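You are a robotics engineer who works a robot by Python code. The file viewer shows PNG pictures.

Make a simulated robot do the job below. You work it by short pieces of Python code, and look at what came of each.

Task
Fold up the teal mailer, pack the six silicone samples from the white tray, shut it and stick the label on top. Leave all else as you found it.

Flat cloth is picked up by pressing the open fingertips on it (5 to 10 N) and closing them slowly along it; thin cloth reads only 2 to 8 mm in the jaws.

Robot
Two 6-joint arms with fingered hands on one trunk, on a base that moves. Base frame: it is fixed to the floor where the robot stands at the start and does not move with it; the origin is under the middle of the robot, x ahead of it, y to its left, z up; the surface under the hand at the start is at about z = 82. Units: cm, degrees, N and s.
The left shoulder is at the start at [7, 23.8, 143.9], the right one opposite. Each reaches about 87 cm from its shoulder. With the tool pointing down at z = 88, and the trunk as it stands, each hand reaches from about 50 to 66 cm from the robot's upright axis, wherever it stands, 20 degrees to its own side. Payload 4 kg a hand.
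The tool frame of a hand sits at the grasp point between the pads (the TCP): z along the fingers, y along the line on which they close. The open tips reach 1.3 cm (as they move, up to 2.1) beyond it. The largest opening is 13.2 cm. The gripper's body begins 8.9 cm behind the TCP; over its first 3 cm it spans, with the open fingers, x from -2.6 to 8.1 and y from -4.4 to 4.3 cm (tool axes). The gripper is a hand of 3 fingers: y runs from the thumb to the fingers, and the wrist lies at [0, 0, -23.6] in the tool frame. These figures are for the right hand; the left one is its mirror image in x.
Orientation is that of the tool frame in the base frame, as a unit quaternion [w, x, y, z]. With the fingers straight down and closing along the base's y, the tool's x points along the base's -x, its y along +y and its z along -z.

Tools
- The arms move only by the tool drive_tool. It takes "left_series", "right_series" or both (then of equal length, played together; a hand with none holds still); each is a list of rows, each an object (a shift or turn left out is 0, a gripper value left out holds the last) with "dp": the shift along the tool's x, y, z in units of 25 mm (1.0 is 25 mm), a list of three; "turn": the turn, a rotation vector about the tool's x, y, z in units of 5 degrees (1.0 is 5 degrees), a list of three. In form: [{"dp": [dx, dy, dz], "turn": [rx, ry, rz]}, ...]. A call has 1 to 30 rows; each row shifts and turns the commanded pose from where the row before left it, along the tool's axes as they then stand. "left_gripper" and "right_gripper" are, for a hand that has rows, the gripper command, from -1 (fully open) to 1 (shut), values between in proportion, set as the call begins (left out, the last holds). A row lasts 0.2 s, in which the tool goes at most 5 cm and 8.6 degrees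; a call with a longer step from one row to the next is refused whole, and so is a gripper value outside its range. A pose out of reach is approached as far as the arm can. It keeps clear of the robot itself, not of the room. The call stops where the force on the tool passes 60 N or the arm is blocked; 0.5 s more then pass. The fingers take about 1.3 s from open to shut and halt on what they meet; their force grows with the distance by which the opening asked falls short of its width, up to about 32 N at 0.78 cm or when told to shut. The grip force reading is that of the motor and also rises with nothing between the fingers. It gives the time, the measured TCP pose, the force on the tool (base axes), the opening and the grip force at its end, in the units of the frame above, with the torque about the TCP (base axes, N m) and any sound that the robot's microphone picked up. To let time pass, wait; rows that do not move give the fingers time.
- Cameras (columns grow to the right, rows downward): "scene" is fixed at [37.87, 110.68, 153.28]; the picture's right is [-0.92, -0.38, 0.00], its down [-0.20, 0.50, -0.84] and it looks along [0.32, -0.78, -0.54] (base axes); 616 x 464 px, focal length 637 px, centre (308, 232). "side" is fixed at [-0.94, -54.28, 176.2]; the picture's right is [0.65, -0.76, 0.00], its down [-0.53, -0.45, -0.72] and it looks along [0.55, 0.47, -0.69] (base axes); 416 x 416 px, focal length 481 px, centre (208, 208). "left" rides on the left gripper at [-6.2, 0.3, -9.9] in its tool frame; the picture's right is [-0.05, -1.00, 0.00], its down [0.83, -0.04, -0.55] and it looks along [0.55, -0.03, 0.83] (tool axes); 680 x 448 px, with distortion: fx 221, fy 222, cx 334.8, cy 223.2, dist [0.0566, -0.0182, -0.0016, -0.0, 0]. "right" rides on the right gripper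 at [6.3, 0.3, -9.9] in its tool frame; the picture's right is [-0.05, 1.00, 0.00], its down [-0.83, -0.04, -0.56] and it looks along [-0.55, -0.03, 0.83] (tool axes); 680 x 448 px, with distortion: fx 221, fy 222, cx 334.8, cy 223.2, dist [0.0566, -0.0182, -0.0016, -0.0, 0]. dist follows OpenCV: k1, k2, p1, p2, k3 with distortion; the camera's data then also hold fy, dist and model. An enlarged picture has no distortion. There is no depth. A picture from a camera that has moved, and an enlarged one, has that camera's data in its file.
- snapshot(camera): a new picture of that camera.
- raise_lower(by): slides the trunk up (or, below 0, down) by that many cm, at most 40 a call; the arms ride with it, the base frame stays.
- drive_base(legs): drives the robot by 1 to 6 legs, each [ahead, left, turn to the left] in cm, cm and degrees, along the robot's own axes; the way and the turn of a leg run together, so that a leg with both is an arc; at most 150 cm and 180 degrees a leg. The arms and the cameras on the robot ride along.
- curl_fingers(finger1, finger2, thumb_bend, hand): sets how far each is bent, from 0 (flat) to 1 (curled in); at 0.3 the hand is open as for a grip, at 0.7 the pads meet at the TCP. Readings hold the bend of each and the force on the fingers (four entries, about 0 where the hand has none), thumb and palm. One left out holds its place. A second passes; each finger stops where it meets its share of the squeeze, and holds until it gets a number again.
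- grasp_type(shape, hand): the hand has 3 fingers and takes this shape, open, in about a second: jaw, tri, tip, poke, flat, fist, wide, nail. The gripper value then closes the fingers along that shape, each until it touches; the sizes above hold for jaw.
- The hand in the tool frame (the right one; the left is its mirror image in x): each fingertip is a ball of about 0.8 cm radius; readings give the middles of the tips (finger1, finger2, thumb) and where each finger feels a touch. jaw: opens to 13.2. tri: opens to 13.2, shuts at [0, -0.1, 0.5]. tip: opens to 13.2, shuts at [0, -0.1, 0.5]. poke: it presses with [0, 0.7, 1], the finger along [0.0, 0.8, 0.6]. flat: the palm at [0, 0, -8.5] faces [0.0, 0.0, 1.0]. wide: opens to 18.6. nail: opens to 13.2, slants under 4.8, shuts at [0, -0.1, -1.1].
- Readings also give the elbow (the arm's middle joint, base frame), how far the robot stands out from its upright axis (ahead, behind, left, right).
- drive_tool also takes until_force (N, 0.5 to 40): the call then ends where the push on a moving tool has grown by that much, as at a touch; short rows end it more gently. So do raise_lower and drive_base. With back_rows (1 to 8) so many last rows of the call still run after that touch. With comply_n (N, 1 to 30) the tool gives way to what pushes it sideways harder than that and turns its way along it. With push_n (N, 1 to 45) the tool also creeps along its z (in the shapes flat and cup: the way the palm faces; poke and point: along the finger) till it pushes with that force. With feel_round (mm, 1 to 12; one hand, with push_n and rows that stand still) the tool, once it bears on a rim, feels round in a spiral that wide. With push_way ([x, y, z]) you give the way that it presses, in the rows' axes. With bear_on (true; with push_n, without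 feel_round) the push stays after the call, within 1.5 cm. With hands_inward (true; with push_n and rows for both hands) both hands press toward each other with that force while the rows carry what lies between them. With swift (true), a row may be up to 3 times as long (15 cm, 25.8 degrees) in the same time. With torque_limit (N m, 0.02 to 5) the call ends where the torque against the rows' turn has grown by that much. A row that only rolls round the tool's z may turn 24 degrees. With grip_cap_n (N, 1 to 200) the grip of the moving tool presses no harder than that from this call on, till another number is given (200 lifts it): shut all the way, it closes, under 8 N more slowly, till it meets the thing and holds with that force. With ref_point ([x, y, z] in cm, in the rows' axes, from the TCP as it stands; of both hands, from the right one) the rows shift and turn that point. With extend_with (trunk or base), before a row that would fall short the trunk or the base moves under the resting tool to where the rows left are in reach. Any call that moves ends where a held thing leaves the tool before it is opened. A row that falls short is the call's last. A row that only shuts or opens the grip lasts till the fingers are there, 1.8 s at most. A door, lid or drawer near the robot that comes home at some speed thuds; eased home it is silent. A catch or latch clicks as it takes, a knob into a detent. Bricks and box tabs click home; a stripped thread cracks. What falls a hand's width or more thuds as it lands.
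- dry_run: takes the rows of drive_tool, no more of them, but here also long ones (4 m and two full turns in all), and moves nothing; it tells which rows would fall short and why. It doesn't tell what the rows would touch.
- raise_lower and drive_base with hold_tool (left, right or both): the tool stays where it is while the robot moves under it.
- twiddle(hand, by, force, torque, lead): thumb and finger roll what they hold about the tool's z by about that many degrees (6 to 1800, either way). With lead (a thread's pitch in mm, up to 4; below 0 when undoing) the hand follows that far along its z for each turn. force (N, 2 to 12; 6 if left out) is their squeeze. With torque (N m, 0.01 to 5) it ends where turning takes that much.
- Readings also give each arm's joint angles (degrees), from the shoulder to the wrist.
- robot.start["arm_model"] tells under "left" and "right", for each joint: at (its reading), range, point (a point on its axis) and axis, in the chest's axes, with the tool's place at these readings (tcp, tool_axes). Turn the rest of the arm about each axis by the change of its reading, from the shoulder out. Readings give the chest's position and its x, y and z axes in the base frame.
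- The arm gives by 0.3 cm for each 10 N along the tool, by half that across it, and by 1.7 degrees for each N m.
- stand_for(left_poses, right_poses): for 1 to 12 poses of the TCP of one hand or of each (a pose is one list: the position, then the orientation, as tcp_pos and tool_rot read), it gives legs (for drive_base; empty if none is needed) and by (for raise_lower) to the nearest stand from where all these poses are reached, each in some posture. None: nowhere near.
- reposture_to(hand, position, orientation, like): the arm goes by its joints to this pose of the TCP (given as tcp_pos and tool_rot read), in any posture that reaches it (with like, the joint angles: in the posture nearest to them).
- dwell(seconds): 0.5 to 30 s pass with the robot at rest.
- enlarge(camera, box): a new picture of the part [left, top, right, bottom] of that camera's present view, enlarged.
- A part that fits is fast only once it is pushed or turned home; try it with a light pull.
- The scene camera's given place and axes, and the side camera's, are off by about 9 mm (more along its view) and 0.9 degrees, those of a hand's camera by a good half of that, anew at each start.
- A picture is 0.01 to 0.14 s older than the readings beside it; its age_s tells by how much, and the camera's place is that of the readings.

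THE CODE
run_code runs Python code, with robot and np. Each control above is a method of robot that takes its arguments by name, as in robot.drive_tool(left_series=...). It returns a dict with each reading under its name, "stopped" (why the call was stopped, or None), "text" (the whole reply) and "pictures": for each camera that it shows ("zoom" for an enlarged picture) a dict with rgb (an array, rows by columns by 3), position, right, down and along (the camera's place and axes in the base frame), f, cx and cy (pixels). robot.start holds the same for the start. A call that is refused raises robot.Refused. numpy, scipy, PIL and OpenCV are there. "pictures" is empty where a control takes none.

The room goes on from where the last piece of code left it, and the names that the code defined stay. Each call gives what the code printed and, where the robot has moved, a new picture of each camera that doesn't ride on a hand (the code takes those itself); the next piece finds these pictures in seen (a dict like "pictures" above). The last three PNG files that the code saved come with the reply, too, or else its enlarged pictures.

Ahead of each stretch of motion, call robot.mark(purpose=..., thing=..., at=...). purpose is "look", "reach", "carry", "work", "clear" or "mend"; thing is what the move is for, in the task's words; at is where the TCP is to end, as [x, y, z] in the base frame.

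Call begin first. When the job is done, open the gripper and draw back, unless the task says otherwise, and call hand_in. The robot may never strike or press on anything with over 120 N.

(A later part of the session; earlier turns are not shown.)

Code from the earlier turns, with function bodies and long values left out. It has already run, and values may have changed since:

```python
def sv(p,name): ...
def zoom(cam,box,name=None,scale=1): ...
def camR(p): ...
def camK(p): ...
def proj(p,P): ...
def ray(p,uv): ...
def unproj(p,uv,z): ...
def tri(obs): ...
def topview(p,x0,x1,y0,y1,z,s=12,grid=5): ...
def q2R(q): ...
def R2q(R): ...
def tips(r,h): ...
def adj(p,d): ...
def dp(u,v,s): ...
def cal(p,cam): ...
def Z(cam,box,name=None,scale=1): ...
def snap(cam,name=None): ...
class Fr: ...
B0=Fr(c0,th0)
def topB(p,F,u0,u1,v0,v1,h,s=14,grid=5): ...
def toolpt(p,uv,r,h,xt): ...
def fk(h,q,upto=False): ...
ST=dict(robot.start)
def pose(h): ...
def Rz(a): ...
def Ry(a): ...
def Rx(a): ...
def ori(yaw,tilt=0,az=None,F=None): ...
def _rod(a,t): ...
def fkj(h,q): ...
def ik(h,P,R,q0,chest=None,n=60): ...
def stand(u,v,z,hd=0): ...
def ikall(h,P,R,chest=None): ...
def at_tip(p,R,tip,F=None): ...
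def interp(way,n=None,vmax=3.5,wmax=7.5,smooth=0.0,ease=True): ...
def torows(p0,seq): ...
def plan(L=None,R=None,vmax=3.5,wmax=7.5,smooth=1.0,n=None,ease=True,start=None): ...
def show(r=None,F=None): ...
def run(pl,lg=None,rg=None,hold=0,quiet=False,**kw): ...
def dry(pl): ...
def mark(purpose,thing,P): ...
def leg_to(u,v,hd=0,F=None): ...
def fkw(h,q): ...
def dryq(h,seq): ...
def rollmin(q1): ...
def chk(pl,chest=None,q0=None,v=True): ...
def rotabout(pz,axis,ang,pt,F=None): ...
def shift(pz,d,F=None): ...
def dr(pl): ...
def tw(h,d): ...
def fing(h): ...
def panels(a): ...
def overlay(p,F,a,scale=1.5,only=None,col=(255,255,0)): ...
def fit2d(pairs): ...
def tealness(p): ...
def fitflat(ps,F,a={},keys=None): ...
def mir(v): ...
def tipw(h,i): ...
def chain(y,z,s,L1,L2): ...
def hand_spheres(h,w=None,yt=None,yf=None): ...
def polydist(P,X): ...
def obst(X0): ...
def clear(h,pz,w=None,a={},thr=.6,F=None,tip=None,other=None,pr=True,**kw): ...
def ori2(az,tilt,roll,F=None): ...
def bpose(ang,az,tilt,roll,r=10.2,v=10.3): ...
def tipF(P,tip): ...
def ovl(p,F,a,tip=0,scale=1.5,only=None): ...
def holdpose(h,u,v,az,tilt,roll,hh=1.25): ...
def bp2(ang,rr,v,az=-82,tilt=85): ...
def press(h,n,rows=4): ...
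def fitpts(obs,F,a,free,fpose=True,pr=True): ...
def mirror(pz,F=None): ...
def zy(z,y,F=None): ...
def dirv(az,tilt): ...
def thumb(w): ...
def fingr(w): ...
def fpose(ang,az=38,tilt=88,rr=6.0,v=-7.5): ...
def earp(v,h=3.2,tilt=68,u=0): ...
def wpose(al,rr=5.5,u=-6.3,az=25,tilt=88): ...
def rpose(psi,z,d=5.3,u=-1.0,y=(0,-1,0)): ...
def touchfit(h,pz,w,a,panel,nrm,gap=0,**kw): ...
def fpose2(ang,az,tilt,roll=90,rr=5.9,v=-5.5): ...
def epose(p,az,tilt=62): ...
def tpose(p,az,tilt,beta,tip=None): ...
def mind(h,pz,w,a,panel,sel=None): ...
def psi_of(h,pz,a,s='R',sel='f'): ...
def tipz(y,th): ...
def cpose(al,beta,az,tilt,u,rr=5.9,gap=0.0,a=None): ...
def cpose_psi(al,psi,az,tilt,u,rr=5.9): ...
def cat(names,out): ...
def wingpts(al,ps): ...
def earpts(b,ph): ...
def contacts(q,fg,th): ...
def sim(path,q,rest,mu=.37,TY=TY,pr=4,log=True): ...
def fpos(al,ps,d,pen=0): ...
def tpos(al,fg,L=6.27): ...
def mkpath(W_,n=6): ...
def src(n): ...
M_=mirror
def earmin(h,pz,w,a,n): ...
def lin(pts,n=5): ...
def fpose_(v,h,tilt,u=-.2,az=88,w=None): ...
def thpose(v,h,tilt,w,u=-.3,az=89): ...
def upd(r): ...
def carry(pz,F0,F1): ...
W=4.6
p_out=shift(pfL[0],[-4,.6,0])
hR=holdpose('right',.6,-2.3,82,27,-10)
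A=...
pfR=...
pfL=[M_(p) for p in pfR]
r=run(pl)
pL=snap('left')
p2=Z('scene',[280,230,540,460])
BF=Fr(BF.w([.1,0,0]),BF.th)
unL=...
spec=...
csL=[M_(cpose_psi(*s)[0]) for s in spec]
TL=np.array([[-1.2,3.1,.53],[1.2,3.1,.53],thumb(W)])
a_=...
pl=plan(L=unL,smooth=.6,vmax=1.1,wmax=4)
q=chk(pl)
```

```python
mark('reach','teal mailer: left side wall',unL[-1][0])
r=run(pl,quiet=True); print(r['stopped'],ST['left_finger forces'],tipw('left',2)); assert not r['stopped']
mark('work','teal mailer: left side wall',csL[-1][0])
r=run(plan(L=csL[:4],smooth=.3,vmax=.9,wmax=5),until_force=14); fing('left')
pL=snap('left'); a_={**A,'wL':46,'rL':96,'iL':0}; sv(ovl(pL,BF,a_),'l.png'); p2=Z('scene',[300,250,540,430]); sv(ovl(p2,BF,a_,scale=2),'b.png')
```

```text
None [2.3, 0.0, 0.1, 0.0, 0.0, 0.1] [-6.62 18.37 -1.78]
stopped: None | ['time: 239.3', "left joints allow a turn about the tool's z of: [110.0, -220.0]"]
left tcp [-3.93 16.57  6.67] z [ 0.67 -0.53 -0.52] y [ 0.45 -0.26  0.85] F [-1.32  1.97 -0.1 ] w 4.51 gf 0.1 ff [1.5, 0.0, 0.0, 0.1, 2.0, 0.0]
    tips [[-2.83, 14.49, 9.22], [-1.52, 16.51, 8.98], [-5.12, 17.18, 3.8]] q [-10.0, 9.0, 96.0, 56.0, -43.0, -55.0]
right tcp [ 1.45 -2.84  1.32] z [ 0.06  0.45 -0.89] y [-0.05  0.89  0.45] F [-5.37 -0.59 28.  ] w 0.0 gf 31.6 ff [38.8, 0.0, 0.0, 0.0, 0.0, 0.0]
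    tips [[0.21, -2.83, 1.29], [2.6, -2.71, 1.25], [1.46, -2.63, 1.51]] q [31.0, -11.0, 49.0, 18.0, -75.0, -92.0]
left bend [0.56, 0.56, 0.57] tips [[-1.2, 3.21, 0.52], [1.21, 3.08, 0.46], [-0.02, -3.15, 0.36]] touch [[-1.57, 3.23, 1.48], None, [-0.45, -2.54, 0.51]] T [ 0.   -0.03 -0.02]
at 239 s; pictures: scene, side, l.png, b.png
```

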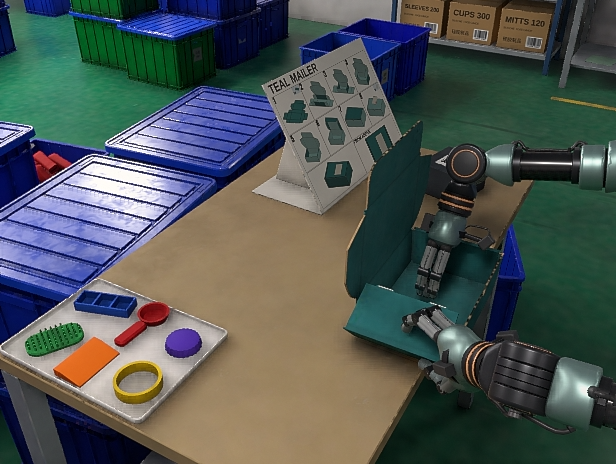

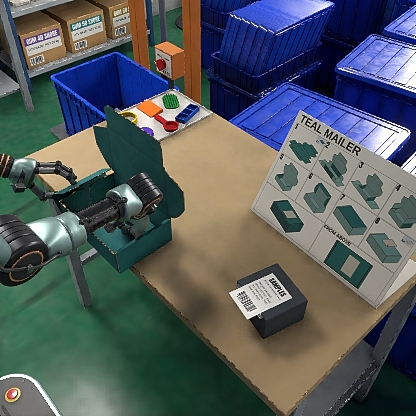

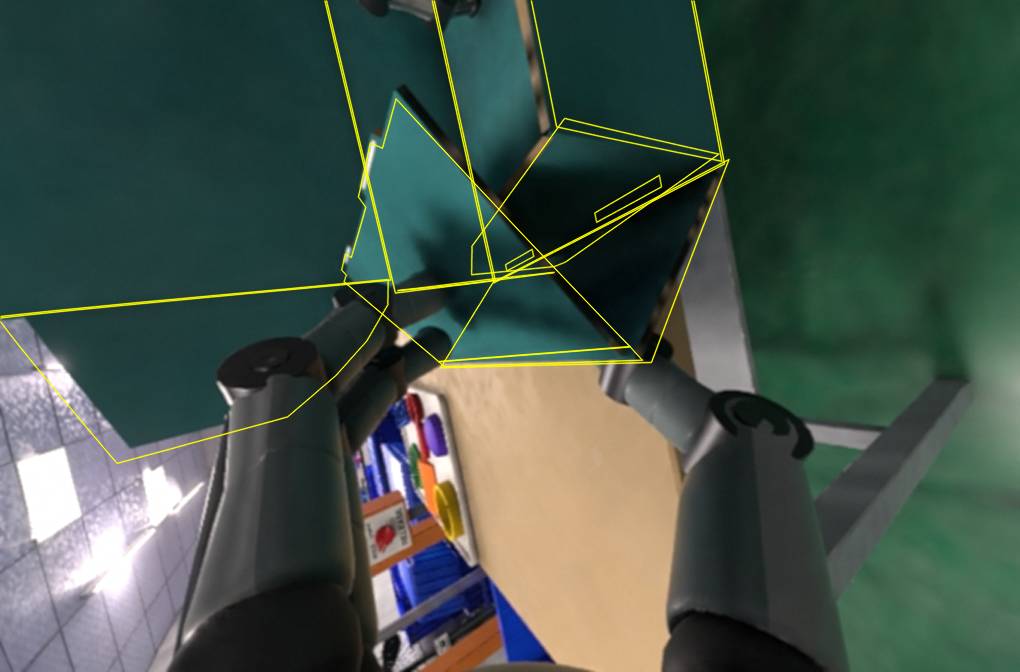

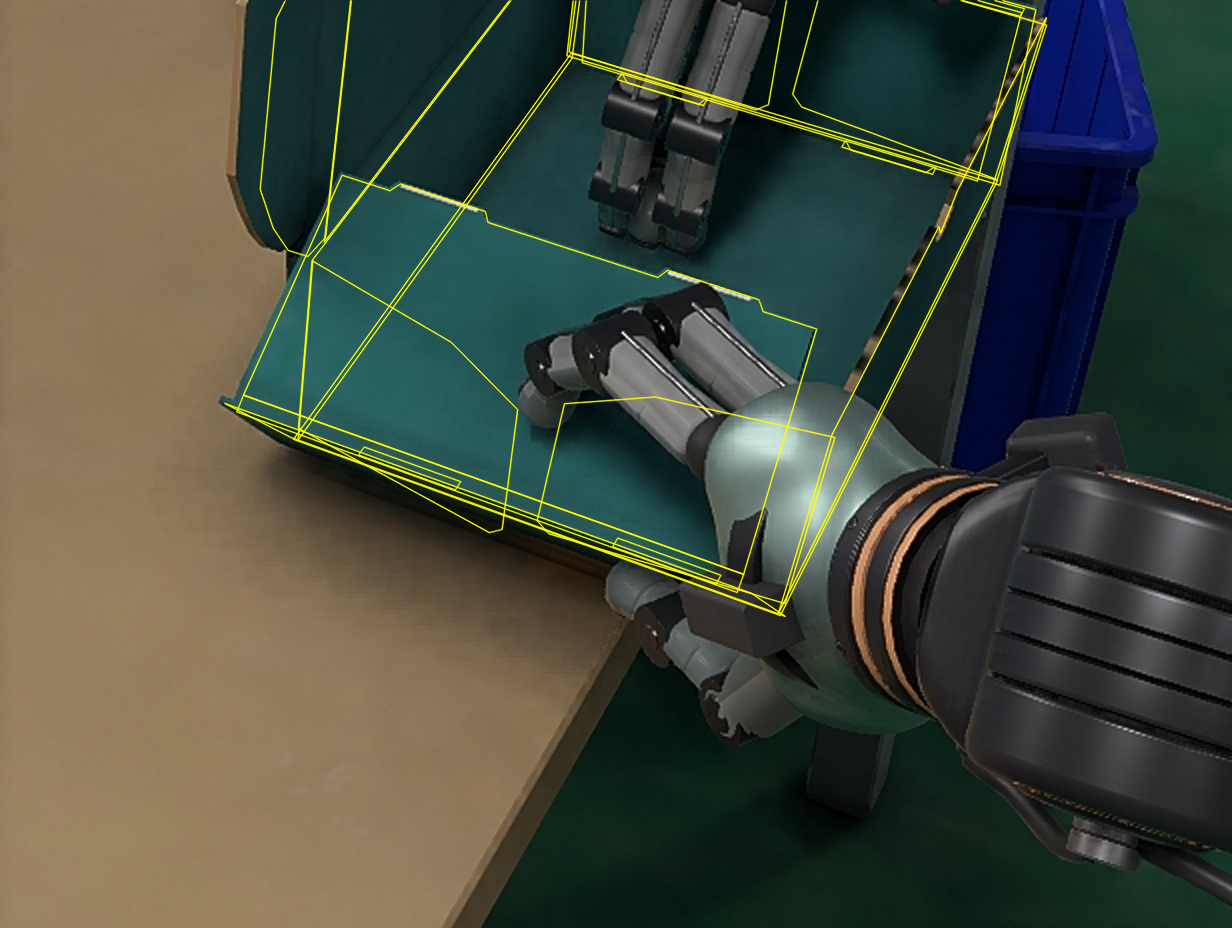

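```python
cs2=[M_(cpose_psi(*s)[0]) for s in[(62,93,50,48,-3.4,5.4),(77,89,68,39,-2.0,5.0),(86,92,84,31,-.8,5.0)]]
s1=M_(thpose(-13.55,4.8,24,4.6)); s2=M_(thpose(-13.5,3.9,18,4.6))
for pz in cs2+[s1,s2]: print(BF.l(pz[0]+TL@pz[1].T).round(1).tolist(),end=''); clear('left',pz,W,{**A,'b':86,'wL':90,'rL':120},thr=-9,other=(pose('right'),0))
clear('left',s2,W,{**A,'b':86,'wL':90,'rL':120},thr=3,other=(pose('right'),0))
pl=plan(L=cs2+[s1,s2],smooth=.4,vmax=.9,wmax=5); chk(pl); dr(pl)
mark('work','teal mailer: left side wall and inner wall',s2[0])
r=run(pl,until_force=9); fing('left')
pL=snap('left','l.png'); pR=snap('right','r.png'); p2=Z('scene',[300,250,540,430],'b.png',2)
```

```text
[[1.7, 15.3, 8.3], [2.3, 17.2, 7.0], [-3.4, 15.7, 4.5]]    {}
[[0.5, 10.0, 8.7], [2.4, 11.4, 8.2], [-2.0, 14.4, 4.8]]    {}
[[-1.2, 8.1, 8.2], [1.2, 8.4, 8.1], [-0.8, 13.6, 5.0]]    {}
[[-1.4, 7.7, 7.2], [1.0, 7.8, 7.2], [-0.3, 13.6, 4.8]]    {}
[[-1.4, 7.5, 5.7], [1.0, 7.5, 5.7], [-0.3, 13.5, 3.9]]    {}
    {'base': ('thtip', 2.9), 'feL': ('thtip', -0.5), 'beL': ('thtip', 0.1), 'wL': ('thtip', 0.2), 'rL': ('th3', 1.9), 'iL': ('f2tip', -0.1)}
left rows 27 bad [] rollmargin 4.6 maxstep 7 end [ 26.  -7.  67.  12. -92. -84.] min [ -9.  -7.  67.  12. -93. -85.] max [ 26.   9.  95.  55. -45. -15.]
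dry {}
  !! new key stopped in row 15 (left hand) the force on the tool changed by as much as was asked; the commanded pose now lies on the row's line, as far along as the tool got
stopped: stopped in row 15 (left hand): the force on the tool changed by as much as was asked; the commanded pose now lies on the row's line, as far along as the tool got | ['time: 242.9', "left joints allow a turn about the tool's z of: [130.0, -210.0]", "stopped in row 15 (left hand): the force on the tool changed by as much as was asked; the commanded pose now lies on the row's line, as far along as the tool got"]
left tcp [-0.11 14.23  7.08] z [ 0.33 -0.6  -0.73] y [ 0.71 -0.35  0.61] F [0.12 1.62 2.8 ] w 4.54 gf 0.0 ff [2.6, 1.8, 0.1, 0.1, 0.0, 0.1]
    tips [[1.57, 11.93, 9.05], [2.82, 13.77, 8.21], [-2.23, 15.1, 4.86]] q [10.0, 7.0, 83.0, 46.0, -73.0, -39.0]
right tcp [ 1.46 -2.83  1.29] z [ 0.06  0.45 -0.89] y [-0.05  0.89  0.45] F [-5.34  0.12 27.7 ] w 0.0 gf 31.7 ff [36.3, 0.0, 0.0, 0.0, 0.1, 0.0]
    tips [[0.22, -2.82, 1.26], [2.7, -2.79, 1.16], [1.46, -2.53, 1.61]] q [31.0, -11.0, 49.0, 18.0, -75.0, -92.0]
left bend [0.56, 0.57, 0.56] tips [[-1.2, 3.21, 0.52], [1.16, 2.93, 0.43], [-0.02, -3.16, 0.39]] touch [[-0.66, 3.18, 1.37], [0.71, 2.93, 1.42], None] T [-0.09 -0.09  0.1 ]
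at 243 s; pictures: scene, side, l.png, r.png, b.png
```

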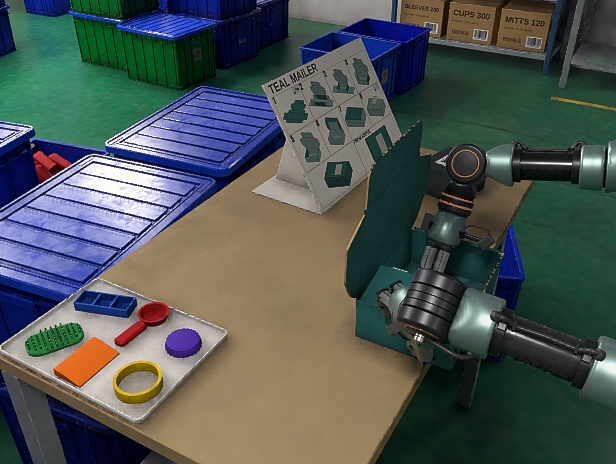

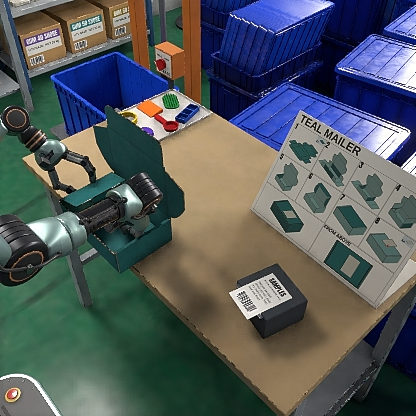

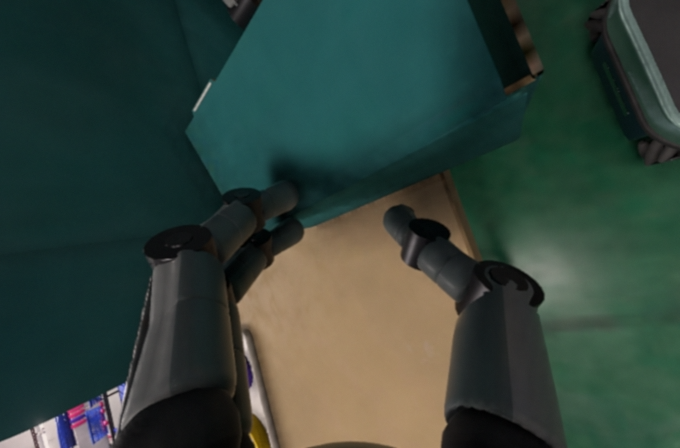

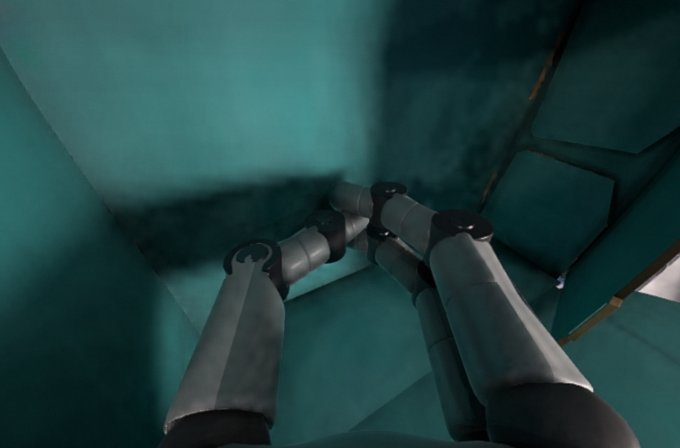

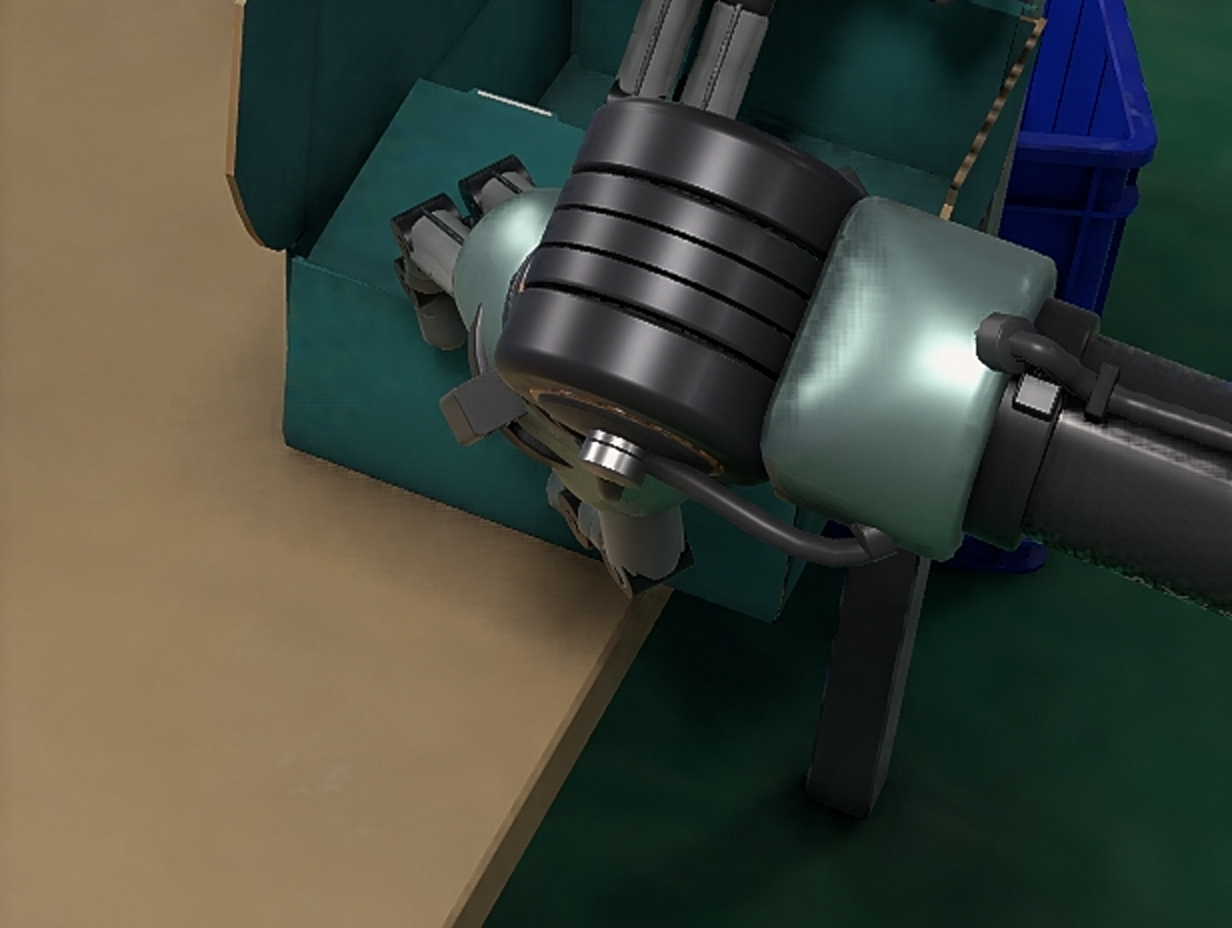

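```python
pl=plan(L=[shift(cs2[1],[0,-.3,.9]),shift(cs2[2],[0,0,.4]),s1,s2],smooth=.5,vmax=.9,wmax=5); chk(pl)
r=run(pl,until_force=14); fing('left')
pR=Z('right',[440,20,680,380],'r.png',1); p2=Z('scene',[300,250,540,430],'b.png',2);pL=snap('left','l.png')
```

```text
left rows 14 bad [] rollmargin 4.6 maxstep 6 end [ 26.  -7.  67.  12. -92. -84.] min [ 11.  -7.  67.  12. -93. -85.] max [ 26.   6.  82.  45. -74. -41.]
stopped: None | ['time: 246.4', "left joints allow a turn about the tool's z of: [80.0, -250.0]"]
left tcp [-0.13 10.56  5.34] z [-0.   -0.3  -0.95] y [ 0.02 -0.95  0.3 ] F [-1.34  2.17  6.  ] w 4.56 gf 0.2 ff [0.9, 2.3, 0.1, 0.1, 2.9, 0.1]
    tips [[-1.28, 7.35, 5.82], [1.09, 7.5, 5.68], [-0.24, 13.53, 3.96]] q [26.0, -7.0, 68.0, 11.0, -93.0, -84.0]
right tcp [ 1.53 -2.82  1.24] z [ 0.06  0.45 -0.89] y [-0.05  0.89  0.45] F [-5.15  0.14 26.6 ] w 0.0 gf 32.0 ff [36.1, 0.0, 0.0, 0.0, 0.1, 0.0]
    tips [[0.29, -2.81, 1.21], [2.77, -2.78, 1.11], [1.53, -2.52, 1.56]] q [31.0, -11.0, 49.0, 18.0, -75.0, -92.0]
left bend [0.56, 0.56, 0.56] tips [[-1.2, 3.18, 0.52], [1.17, 3.04, 0.6], [-0.05, -3.25, 0.42]] touch [[-1.09, 2.49, 1.01], [1.12, 2.53, 0.94], [-0.07, -2.63, 0.57]] T [-0.01 -0.02  0.02]
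at 246 s; pictures: scene, side, r.png, b.png, l.png
```

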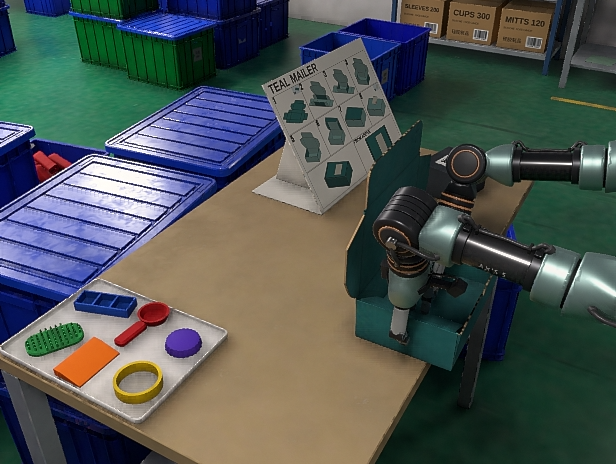

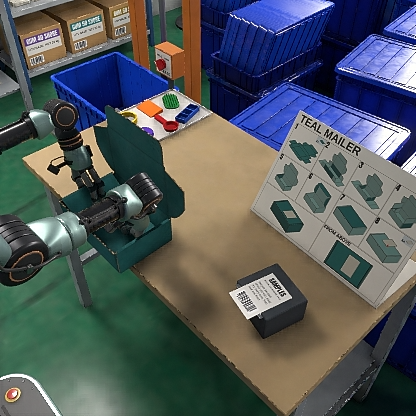

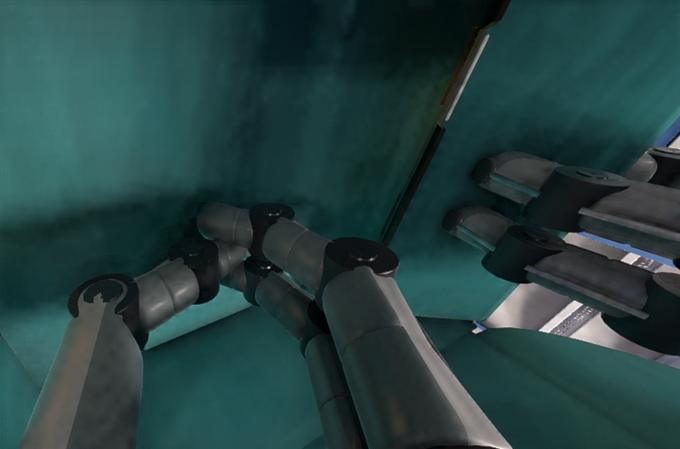

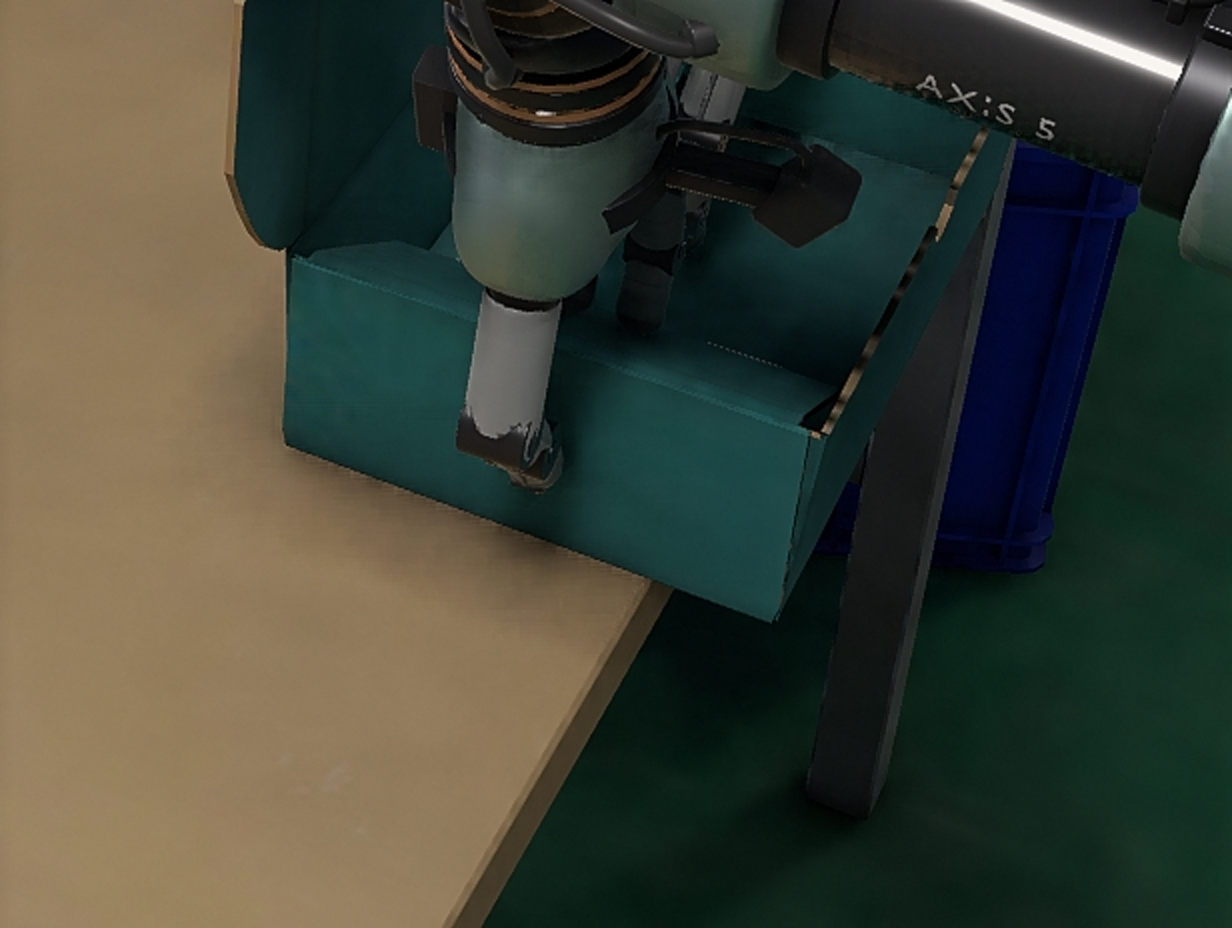

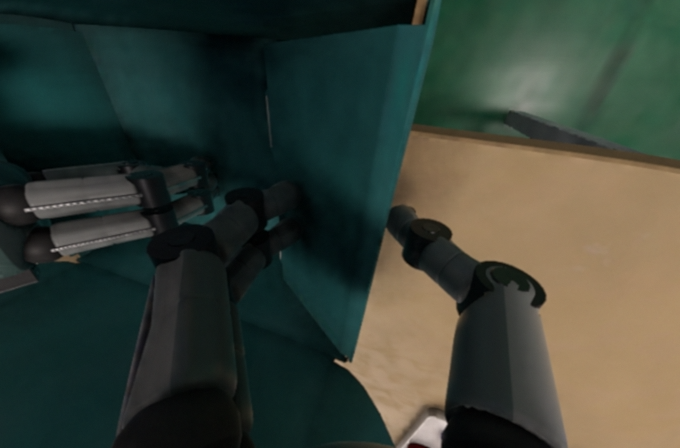

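```python
BF=Fr(BF.w([0,.15,0]),BF.th)
s3=M_(thpose(-13.35,2.5,15,3.9)); s5=M_(thpose(-13.3,1.1,13,3.1)); s6=M_(thpose(-13.15,1.15,23,.9))
pl=plan(L=[s3,s5],n=9,smooth=.5); chk(pl)
mark('work','teal mailer: left inner wall',s6[0])
r=run(pl,lg=1,grip_cap_n=200); fing('left')
assert not r['stopped']
parkR=(BF.w([-16,-24,24]),ori2(50,35,-20))
pl=plan(L=[s6],R=[shift(pose('right'),[-1,-1.5,6]),shift(pose('right'),[-4,-6,15]),parkR],smooth=1.5,vmax=3,n=15); chk(pl); dr(pl)
for i,pz in enumerate(pl['right']):
    o=clear('right',pz,0,{**A,'b':86,'wL':90,'rL':90,'iL':90},pr=False,thr=.7)
    if o: print(i,o)
```

```text
left rows 9 bad [] rollmargin 3.6 maxstep 2 end [ 27.  -8.  60.   6. -87. -85.] min [ 27.  -8.  60.   6. -92. -85.] max [ 27.  -7.  66.  11. -87. -84.]
stopped: None | ['time: 248.6', "left joints allow a turn about the tool's z of: [80.0, -250.0]"]
left tcp [-0.14 11.24  2.45] z [ 0.01 -0.23 -0.97] y [ 0.01 -0.97  0.23] F [ 0.22  5.36 13.  ] w 3.06 gf 16.5 ff [4.5, 5.6, 0.0, 0.0, 15.0, 0.0]
    tips [[-1.32, 9.27, 2.52], [1.08, 9.35, 2.48], [-0.2, 13.25, 1.74]] q [26.0, -8.0, 63.0, 6.0, -88.0, -85.0]
right tcp [ 1.52 -2.96  1.24] z [ 0.06  0.45 -0.89] y [-0.05  0.89  0.45] F [-2.97 -0.43 27.2 ] w 0.0 gf 32.3 ff [36.8, 0.0, 0.0, 0.0, 0.0, 0.0]
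    tips [[0.28, -2.95, 1.21], [2.76, -2.92, 1.11], [1.52, -2.66, 1.56]] q [31.0, -11.0, 48.0, 18.0, -75.0, -92.0]
left bend [0.64, 0.64, 0.6] tips [[-1.21, 1.92, 0.37], [1.19, 1.87, 0.42], [-0.04, -2.12, 0.23]] touch [[-1.12, 1.3, 0.42], [1.2, 1.32, 0.51], [0.02, -1.46, 0.33]] T [ 0.09 -0.01  0.06]
left rows 15 bad [] rollmargin 4.0 maxstep 2 end [ 27.  -3.  59.  21. -85. -88.] min [ 27.  -8.  59.   6. -87. -88.] max [ 27.  -3.  61.  21. -85. -85.]
right rows 15 bad [] rollmargin 1.4 maxstep 18 end [-16.  64. 134.  68. -62. -33.] min [ -16.  -11.   52.   17. -108.  -91.] max [ 31.  64. 134.  68. -62. -33.]
dry {}
at 249 s; pictures: scene, side
```

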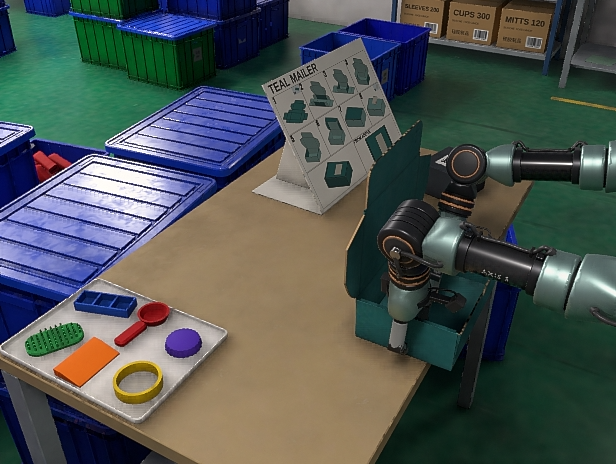

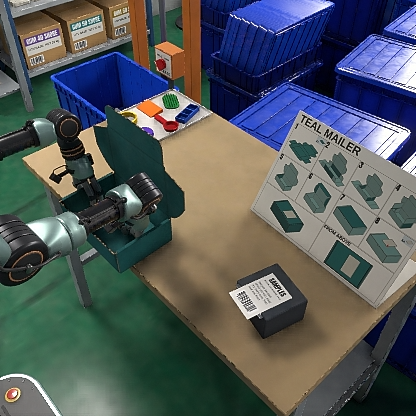

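```python
s6=M_(thpose(-13.15,2.05,25,.9))
parkR=(BF.w([-8,-25,17]),ori2(55,32,-20))
pl=plan(L=[s6],R=[shift(pose('right'),[-1,-1.5,6]),shift(pose('right'),[-3,-6,13]),parkR],smooth=1.5,vmax=3,n=15); chk(pl)
r=run(pl); fing('left')
pa=Z('side',[70,170,130,230],'a.png',2)
```

```text
left rows 15 bad [] rollmargin 4.0 maxstep 2 end [ 27.  -2.  61.  23. -86. -88.] min [ 27.  -8.  61.   7. -87. -88.] max [ 27.  -2.  61.  23. -86. -85.]
right rows 15 bad [] rollmargin 1.5 maxstep 8 end [  3.  29. 110.  54. -88. -62.] min [   3.  -11.   51.   17. -103.  -91.] max [ 31.  29. 110.  54. -77. -62.]
stopped: None | ['time: 252.8', "left joints allow a turn about the tool's z of: [80.0, -260.0]", "right joints allow a turn about the tool's z of: [230.0, -110.0]"]
left tcp [-0.27 11.49  2.17] z [-0.   -0.42 -0.91] y [ 0.02 -0.91  0.42] F [ 0.3  -0.87  2.6 ] w 1.58 gf 32.3 ff [12.3, 12.8, 0.0, 0.0, 24.5, 0.0]
    tips [[-1.49, 10.38, 2.43], [0.93, 10.45, 2.4], [-0.26, 12.4, 1.76]] q [25.0, -2.0, 62.0, 23.0, -87.0, -88.0]
right tcp [ -8.53 -25.3   15.47] z [ 0.3   0.43 -0.85] y [0.18 0.85 0.5 ] F [-0.98 -0.21  0.1 ] w 0.0 gf 31.4 ff [0.1, 0.0, 0.1, 0.0, 0.0, 0.1]
    tips [[-9.61, -25.05, 15.04], [-7.33, -25.65, 15.47], [-8.48, -25.02, 15.81]] q [0.0, 30.0, 111.0, 54.0, -85.0, -63.0]
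left bend [0.69, 0.69, 0.66] tips [[-1.24, 1.09, 0.23], [1.18, 1.07, 0.23], [0.03, -1.0, -0.01]] touch [[-1.08, 0.61, 0.05], [1.27, 0.66, 0.13], [0.02, -0.61, 0.3]] T [0.11 0.01 0.  ]
at 253 s; pictures: scene, side, a.png
```

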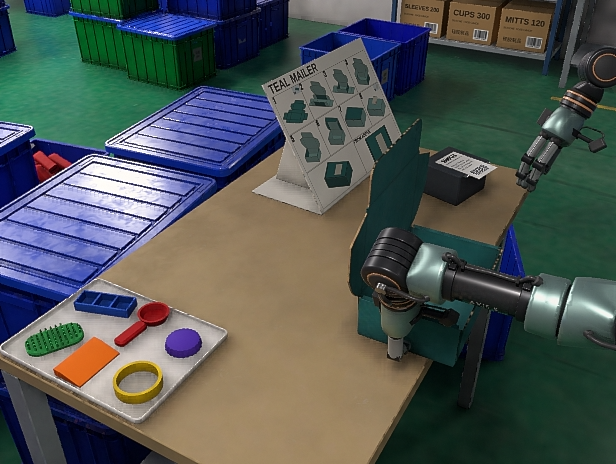

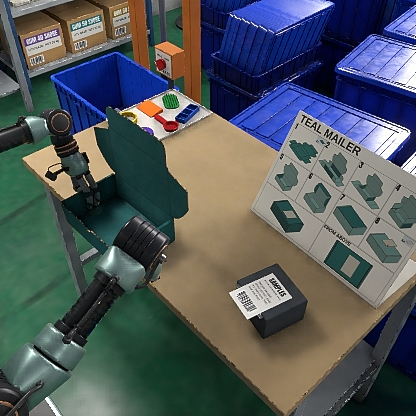

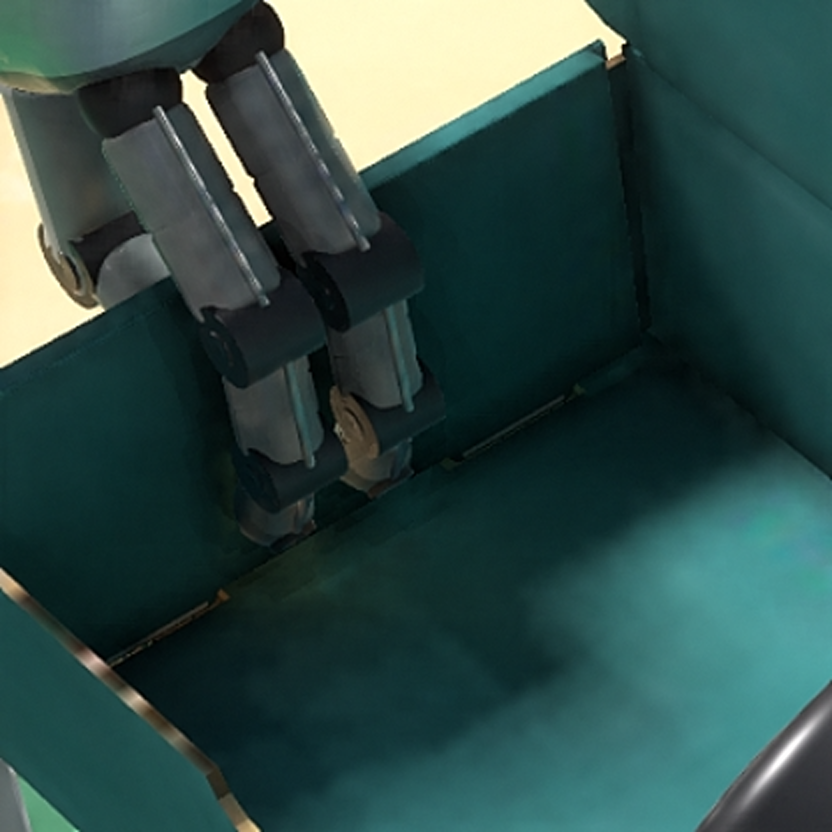

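```python
t1=Z('scene',[0,270,230,430],'a.png',3)
t2=Z('side',[100,85,220,145],'b.png',3)
print(robot.start['text'][:1500])
```

```text
time: 0.0
left_tcp_pos: [41.79, 34.75, 103.3]
left_tool_rot: [-0.001, 0.0, 1.0, -0.001]
left_wrist_force: [0.3, 0.0, -0.3]
left_torque: [0.03, 0.0, 0.03]
left_gripper_width: 13.17
left_grasp_force: 0.1
left_shape: jaw
left_bend: [0.3, 0.3, 0.3]
left_finger forces: [0.0, 0.0, 0.0, 0.1, 0.1, 0.0]
left_fingertips: [[-1.19, 7.33, 0.59], [1.21, 7.44, 0.52], [0.01, -7.47, 0.43]]
left_joint angles: [4.3, 29.5, 0.0, 113.7, 32.7, -114.6, 102.6]
left_elbow: [12.0, 39.41, 116.05]
right_tcp_pos: [61.07, -11.16, 95.89]
right_tool_rot: [-0.001, 0.0, 1.0, -0.001]
right_wrist_force: [0.3, -0.3, -0.2]
right_torque: [0.0, -0.03, 0.03]
right_gripper_width: 13.19
right_grasp_force: 0.0
right_shape: jaw
right_bend: [0.3, 0.3, 0.3]
right_finger forces: [0.0, 0.0, 0.0, 0.0, 0.0, 0.0]
right_fingertips: [[1.13, 7.39, 0.52], [-1.16, 7.39, 0.53], [-0.04, -7.6, 0.39]]
right_joint angles: [40.7, -13.2, 0.0, 49.5, -10.0, -90.9, -81.4]
right_elbow: [29.45, -16.42, 122.32]
trunk travel left (down, up): [-88.4, 5.6]
robot x, y, heading: [0.45, 0.04, 0.0]
stands out: [65.3, 23.5, 46.6, 30.2]
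chest position: [0.4, -0.01, 143.77]
chest axes: [[1.0, 0.0, -0.0026], [0.0, 1.0, -0.0009], [0.0026, 0.0009, 1.0]]
at 253 s; pictures: a.png, b.png
```

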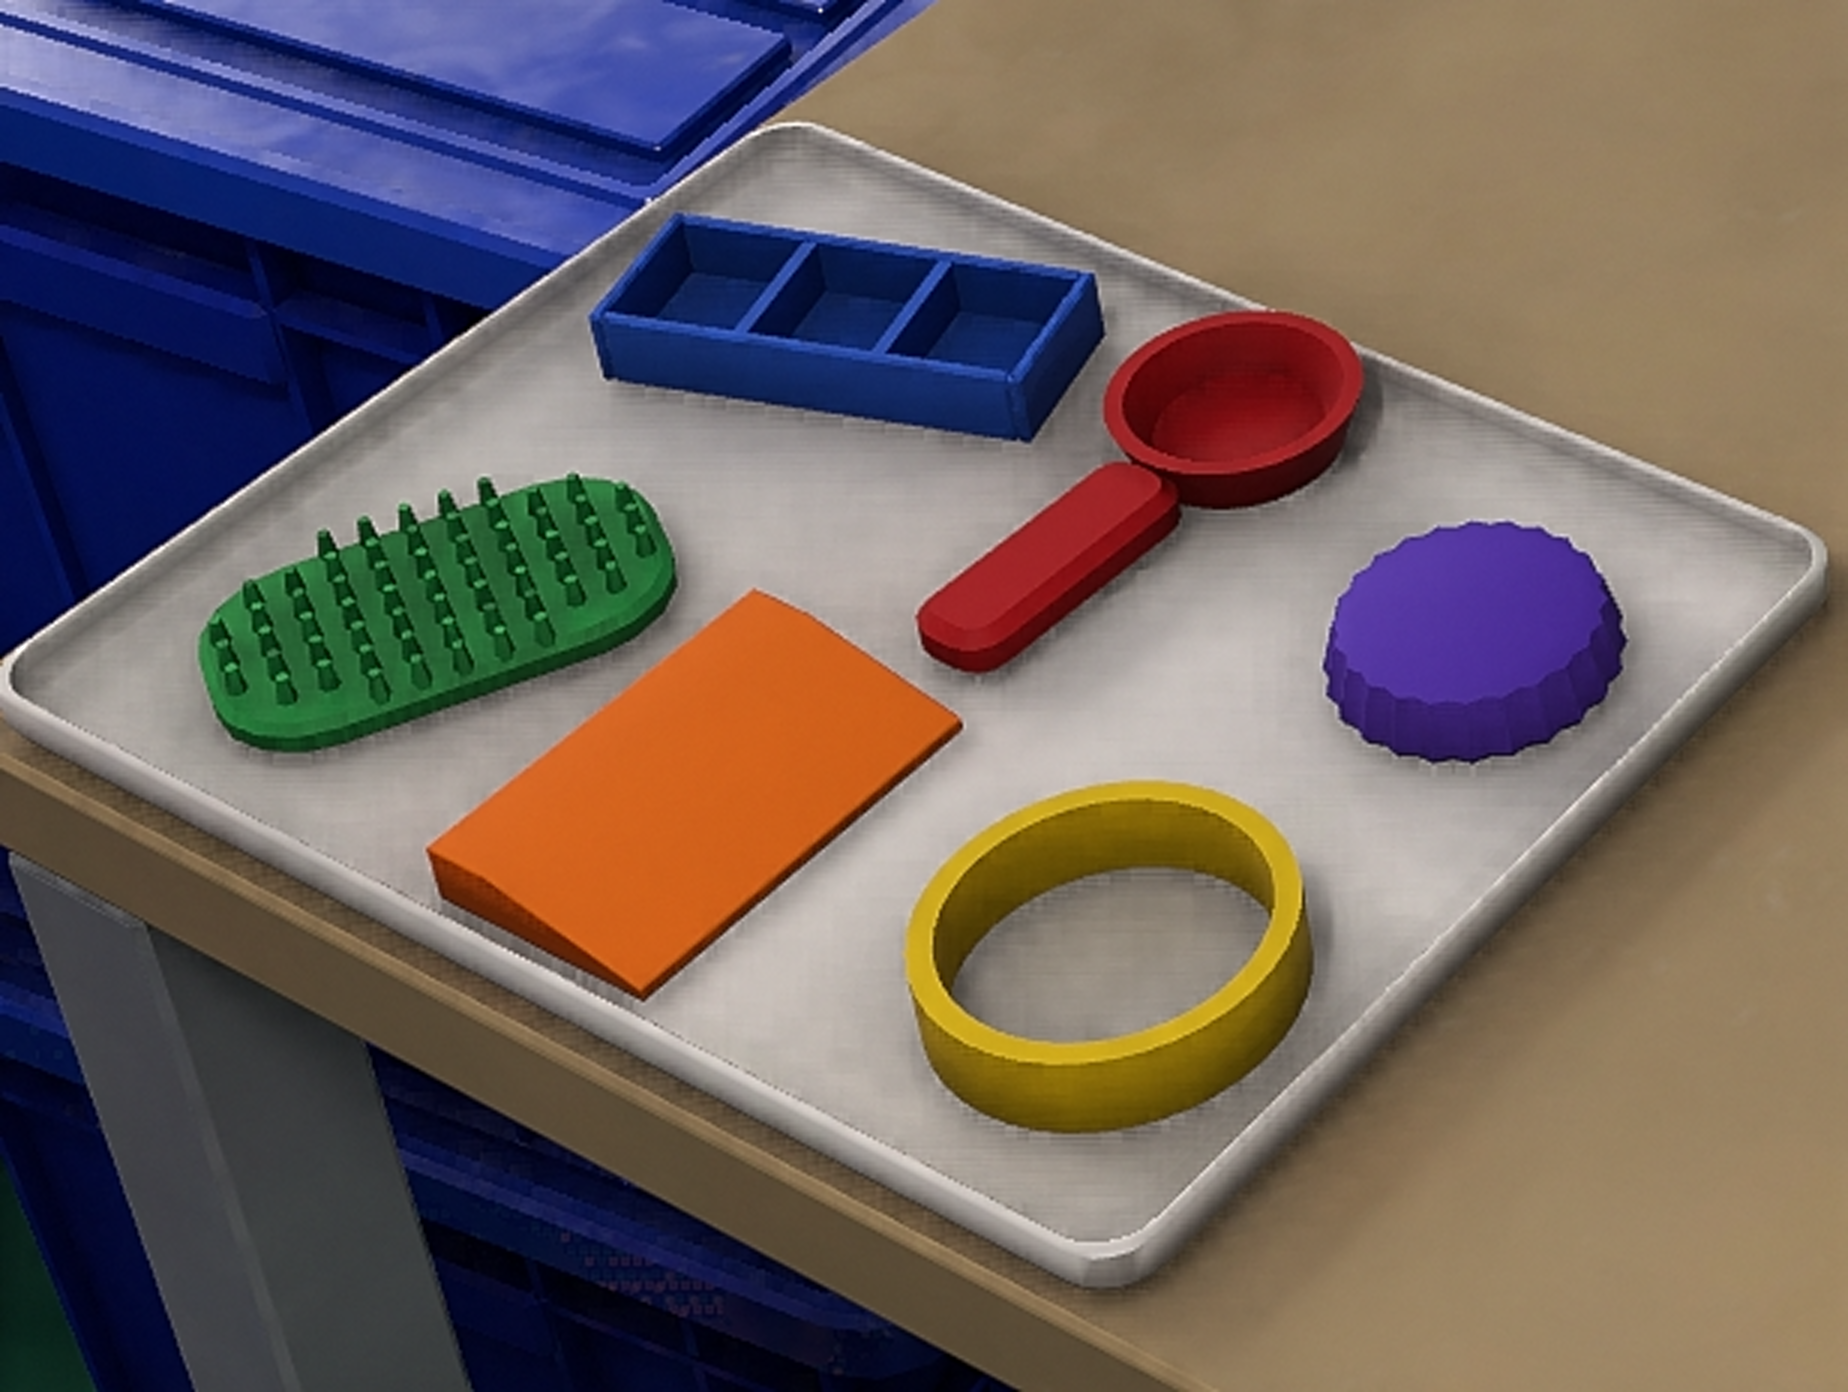

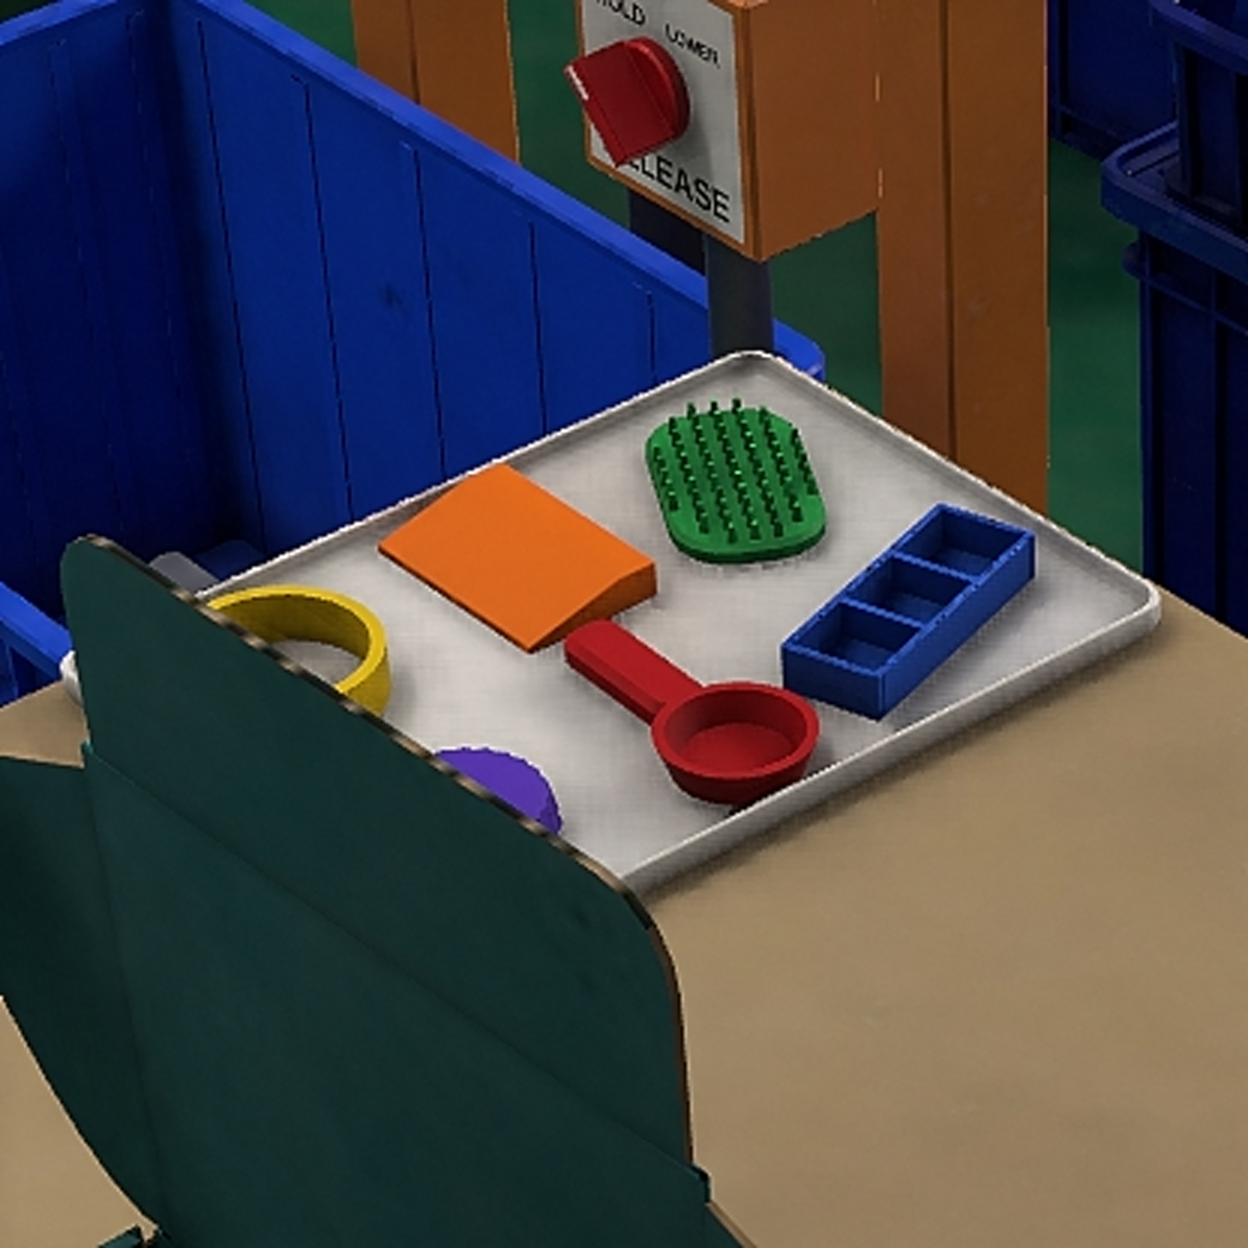

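```python
def T2(a,b):
    X,e=tri([(t1,dp(*a,3)),(t2,dp(*b,3))]); return B0.l(X).round(2),np.round(e,1).tolist()
for n,a,b in[('iceA',(680,215),(1034,532)),('iceB',(1094,272),(882,676)),('iceC',(1017,376),(782,650)),('iceD',(592,317),(942,504)),('iceBb',(1104,326),(880,718)),
 ('scrE',(755,590),(655,563)),('scrF',(430,850),(503,464)),('scrG',(962,722),(528,650)),('scrH',(645,996),(378,546)),('bowl',(1234,392),(736,730)),('hend',(950,622),(588,635)),('brush',(437,607),(735,481)),('trayC',(795,123),(1156,600)),('trayD',(5,685),(750,353))]:
    print(n,*T2(a,b))
def U1(pts,h): return B0.l(unproj(t1,np.array([dp(*p,3) for p in pts]),82+h))[:,:2].round(2)
def circ(P):
    A_=np.c_[2*P,np.ones(len(P))]; s=np.linalg.lstsq(A_,(P**2).sum(1),rcond=None)[0]; return s[:2].round(2),round(2*np.sqrt(s[2]+s[:2]@s[:2]),2)
for h in(2.0,2.5,3.0):
    print(h,'ring top',circ(U1([(907,960),(1150,782),(1305,885),(1080,1064),(960,1035),(1240,1005),(1000,826)],h)),'cup top',circ(U1([(1333,640),(1485,521),(1610,590),(1430,703),(1560,675),(1380,555)],h)),'bowl',circ(U1([(1105,405),(1265,311),(1363,378),(1210,476),(1320,440),(1160,337)],h)))
print('ring bot',circ(U1([(925,1050),(1090,1132),(1230,1090),(1310,975),(990,1115)],.35)),'cup bot',circ(U1([(1330,700),(1380,748),(1470,763),(1560,735),(1620,670)],.35)))
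print('brush',U1([(198,650),(215,705),(300,737),(600,640),(676,570),(650,495),(590,477),(240,590)],1.2).tolist())
print('handle',U1([(918,612),(995,645),(1178,495),(1105,465)],1.3).tolist())
print('tray',U1([(1825,555),(1110,1265),(5,685),(795,123)],1.3).tolist())
```

```text
iceA [39.16 27.22  2.09] [[-0.6, -0.8], [-0.4, 0.7]]
iceB [29.88 24.18  2.08] [[-0.4, -0.5], [-0.3, 0.5]]
iceC [28.7  27.69  2.02] [[1.2, 1.3], [0.5, -0.9]]
iceD [38.13 30.7   2.02] [[-0.2, -0.3], [-0.2, 0.3]]
iceBb [29.8  24.2   0.56] [[0.3, 0.2], [0.0, -0.1]]
scrE [29.12 34.94  1.58] [[0.1, 0.0], [-0.1, 0.0]]
scrF [29.12 43.29  1.54] [[-0.1, -0.2], [-0.2, 0.2]]
scrG [23.7  34.97  0.55] [[0.2, 0.1], [-0.0, -0.0]]
scrH [23.71 43.32  0.53] [[-0.5, -0.6], [-0.3, 0.4]]
bowl [24.84 25.46  1.69] [[0.0, -0.1], [-0.1, 0.1]]
hend [25.19 33.51  1.28] [[1.2, 1.2], [0.5, -0.8]]
brush [35.02 38.01  0.86] [[-0.1, -0.2], [-0.1, 0.2]]
trayC [40.52 22.62  1.09] [[-0.2, -0.4], [-0.2, 0.3]]
trayD [40.56 43.96  1.  ] [[-0.7, -0.9], [-0.4, 0.6]]
2.0 ring top (array([16.37, 38.53]), np.float64(7.15)) cup top (array([15.89, 28.55]), np.float64(5.43)) bowl (array([24.56, 25.71]), np.float64(5.33))
2.5 ring top (array([15.97, 38.87]), np.float64(7.1)) cup top (array([15.49, 28.95]), np.float64(5.4)) bowl (array([24.11, 26.14]), np.float64(5.29))
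3.0 ring top (array([15.57, 39.21]), np.float64(7.05)) cup top (array([15.1 , 29.37]), np.float64(5.35)) bowl (array([23.65, 26.57]), np.float64(5.25))
ring bot (array([16.31, 38.66]), np.float64(7.12)) cup bot (array([16.21, 28.3 ]), np.float64(5.93))
brush [[37.78, 41.51], [36.2, 42.42], [34.03, 42.2], [31.07, 37.29], [31.32, 35.03], [33.52, 33.64], [35.03, 33.85], [38.49, 39.88]]
handle [[26.07, 33.58], [24.05, 33.53], [23.97, 28.24], [25.93, 28.28]]
tray [[11.28, 23.05], [11.23, 44.29], [40.13, 44.16], [40.24, 22.83]]
at 253 s; pictures: none, as the robot has not moved
```

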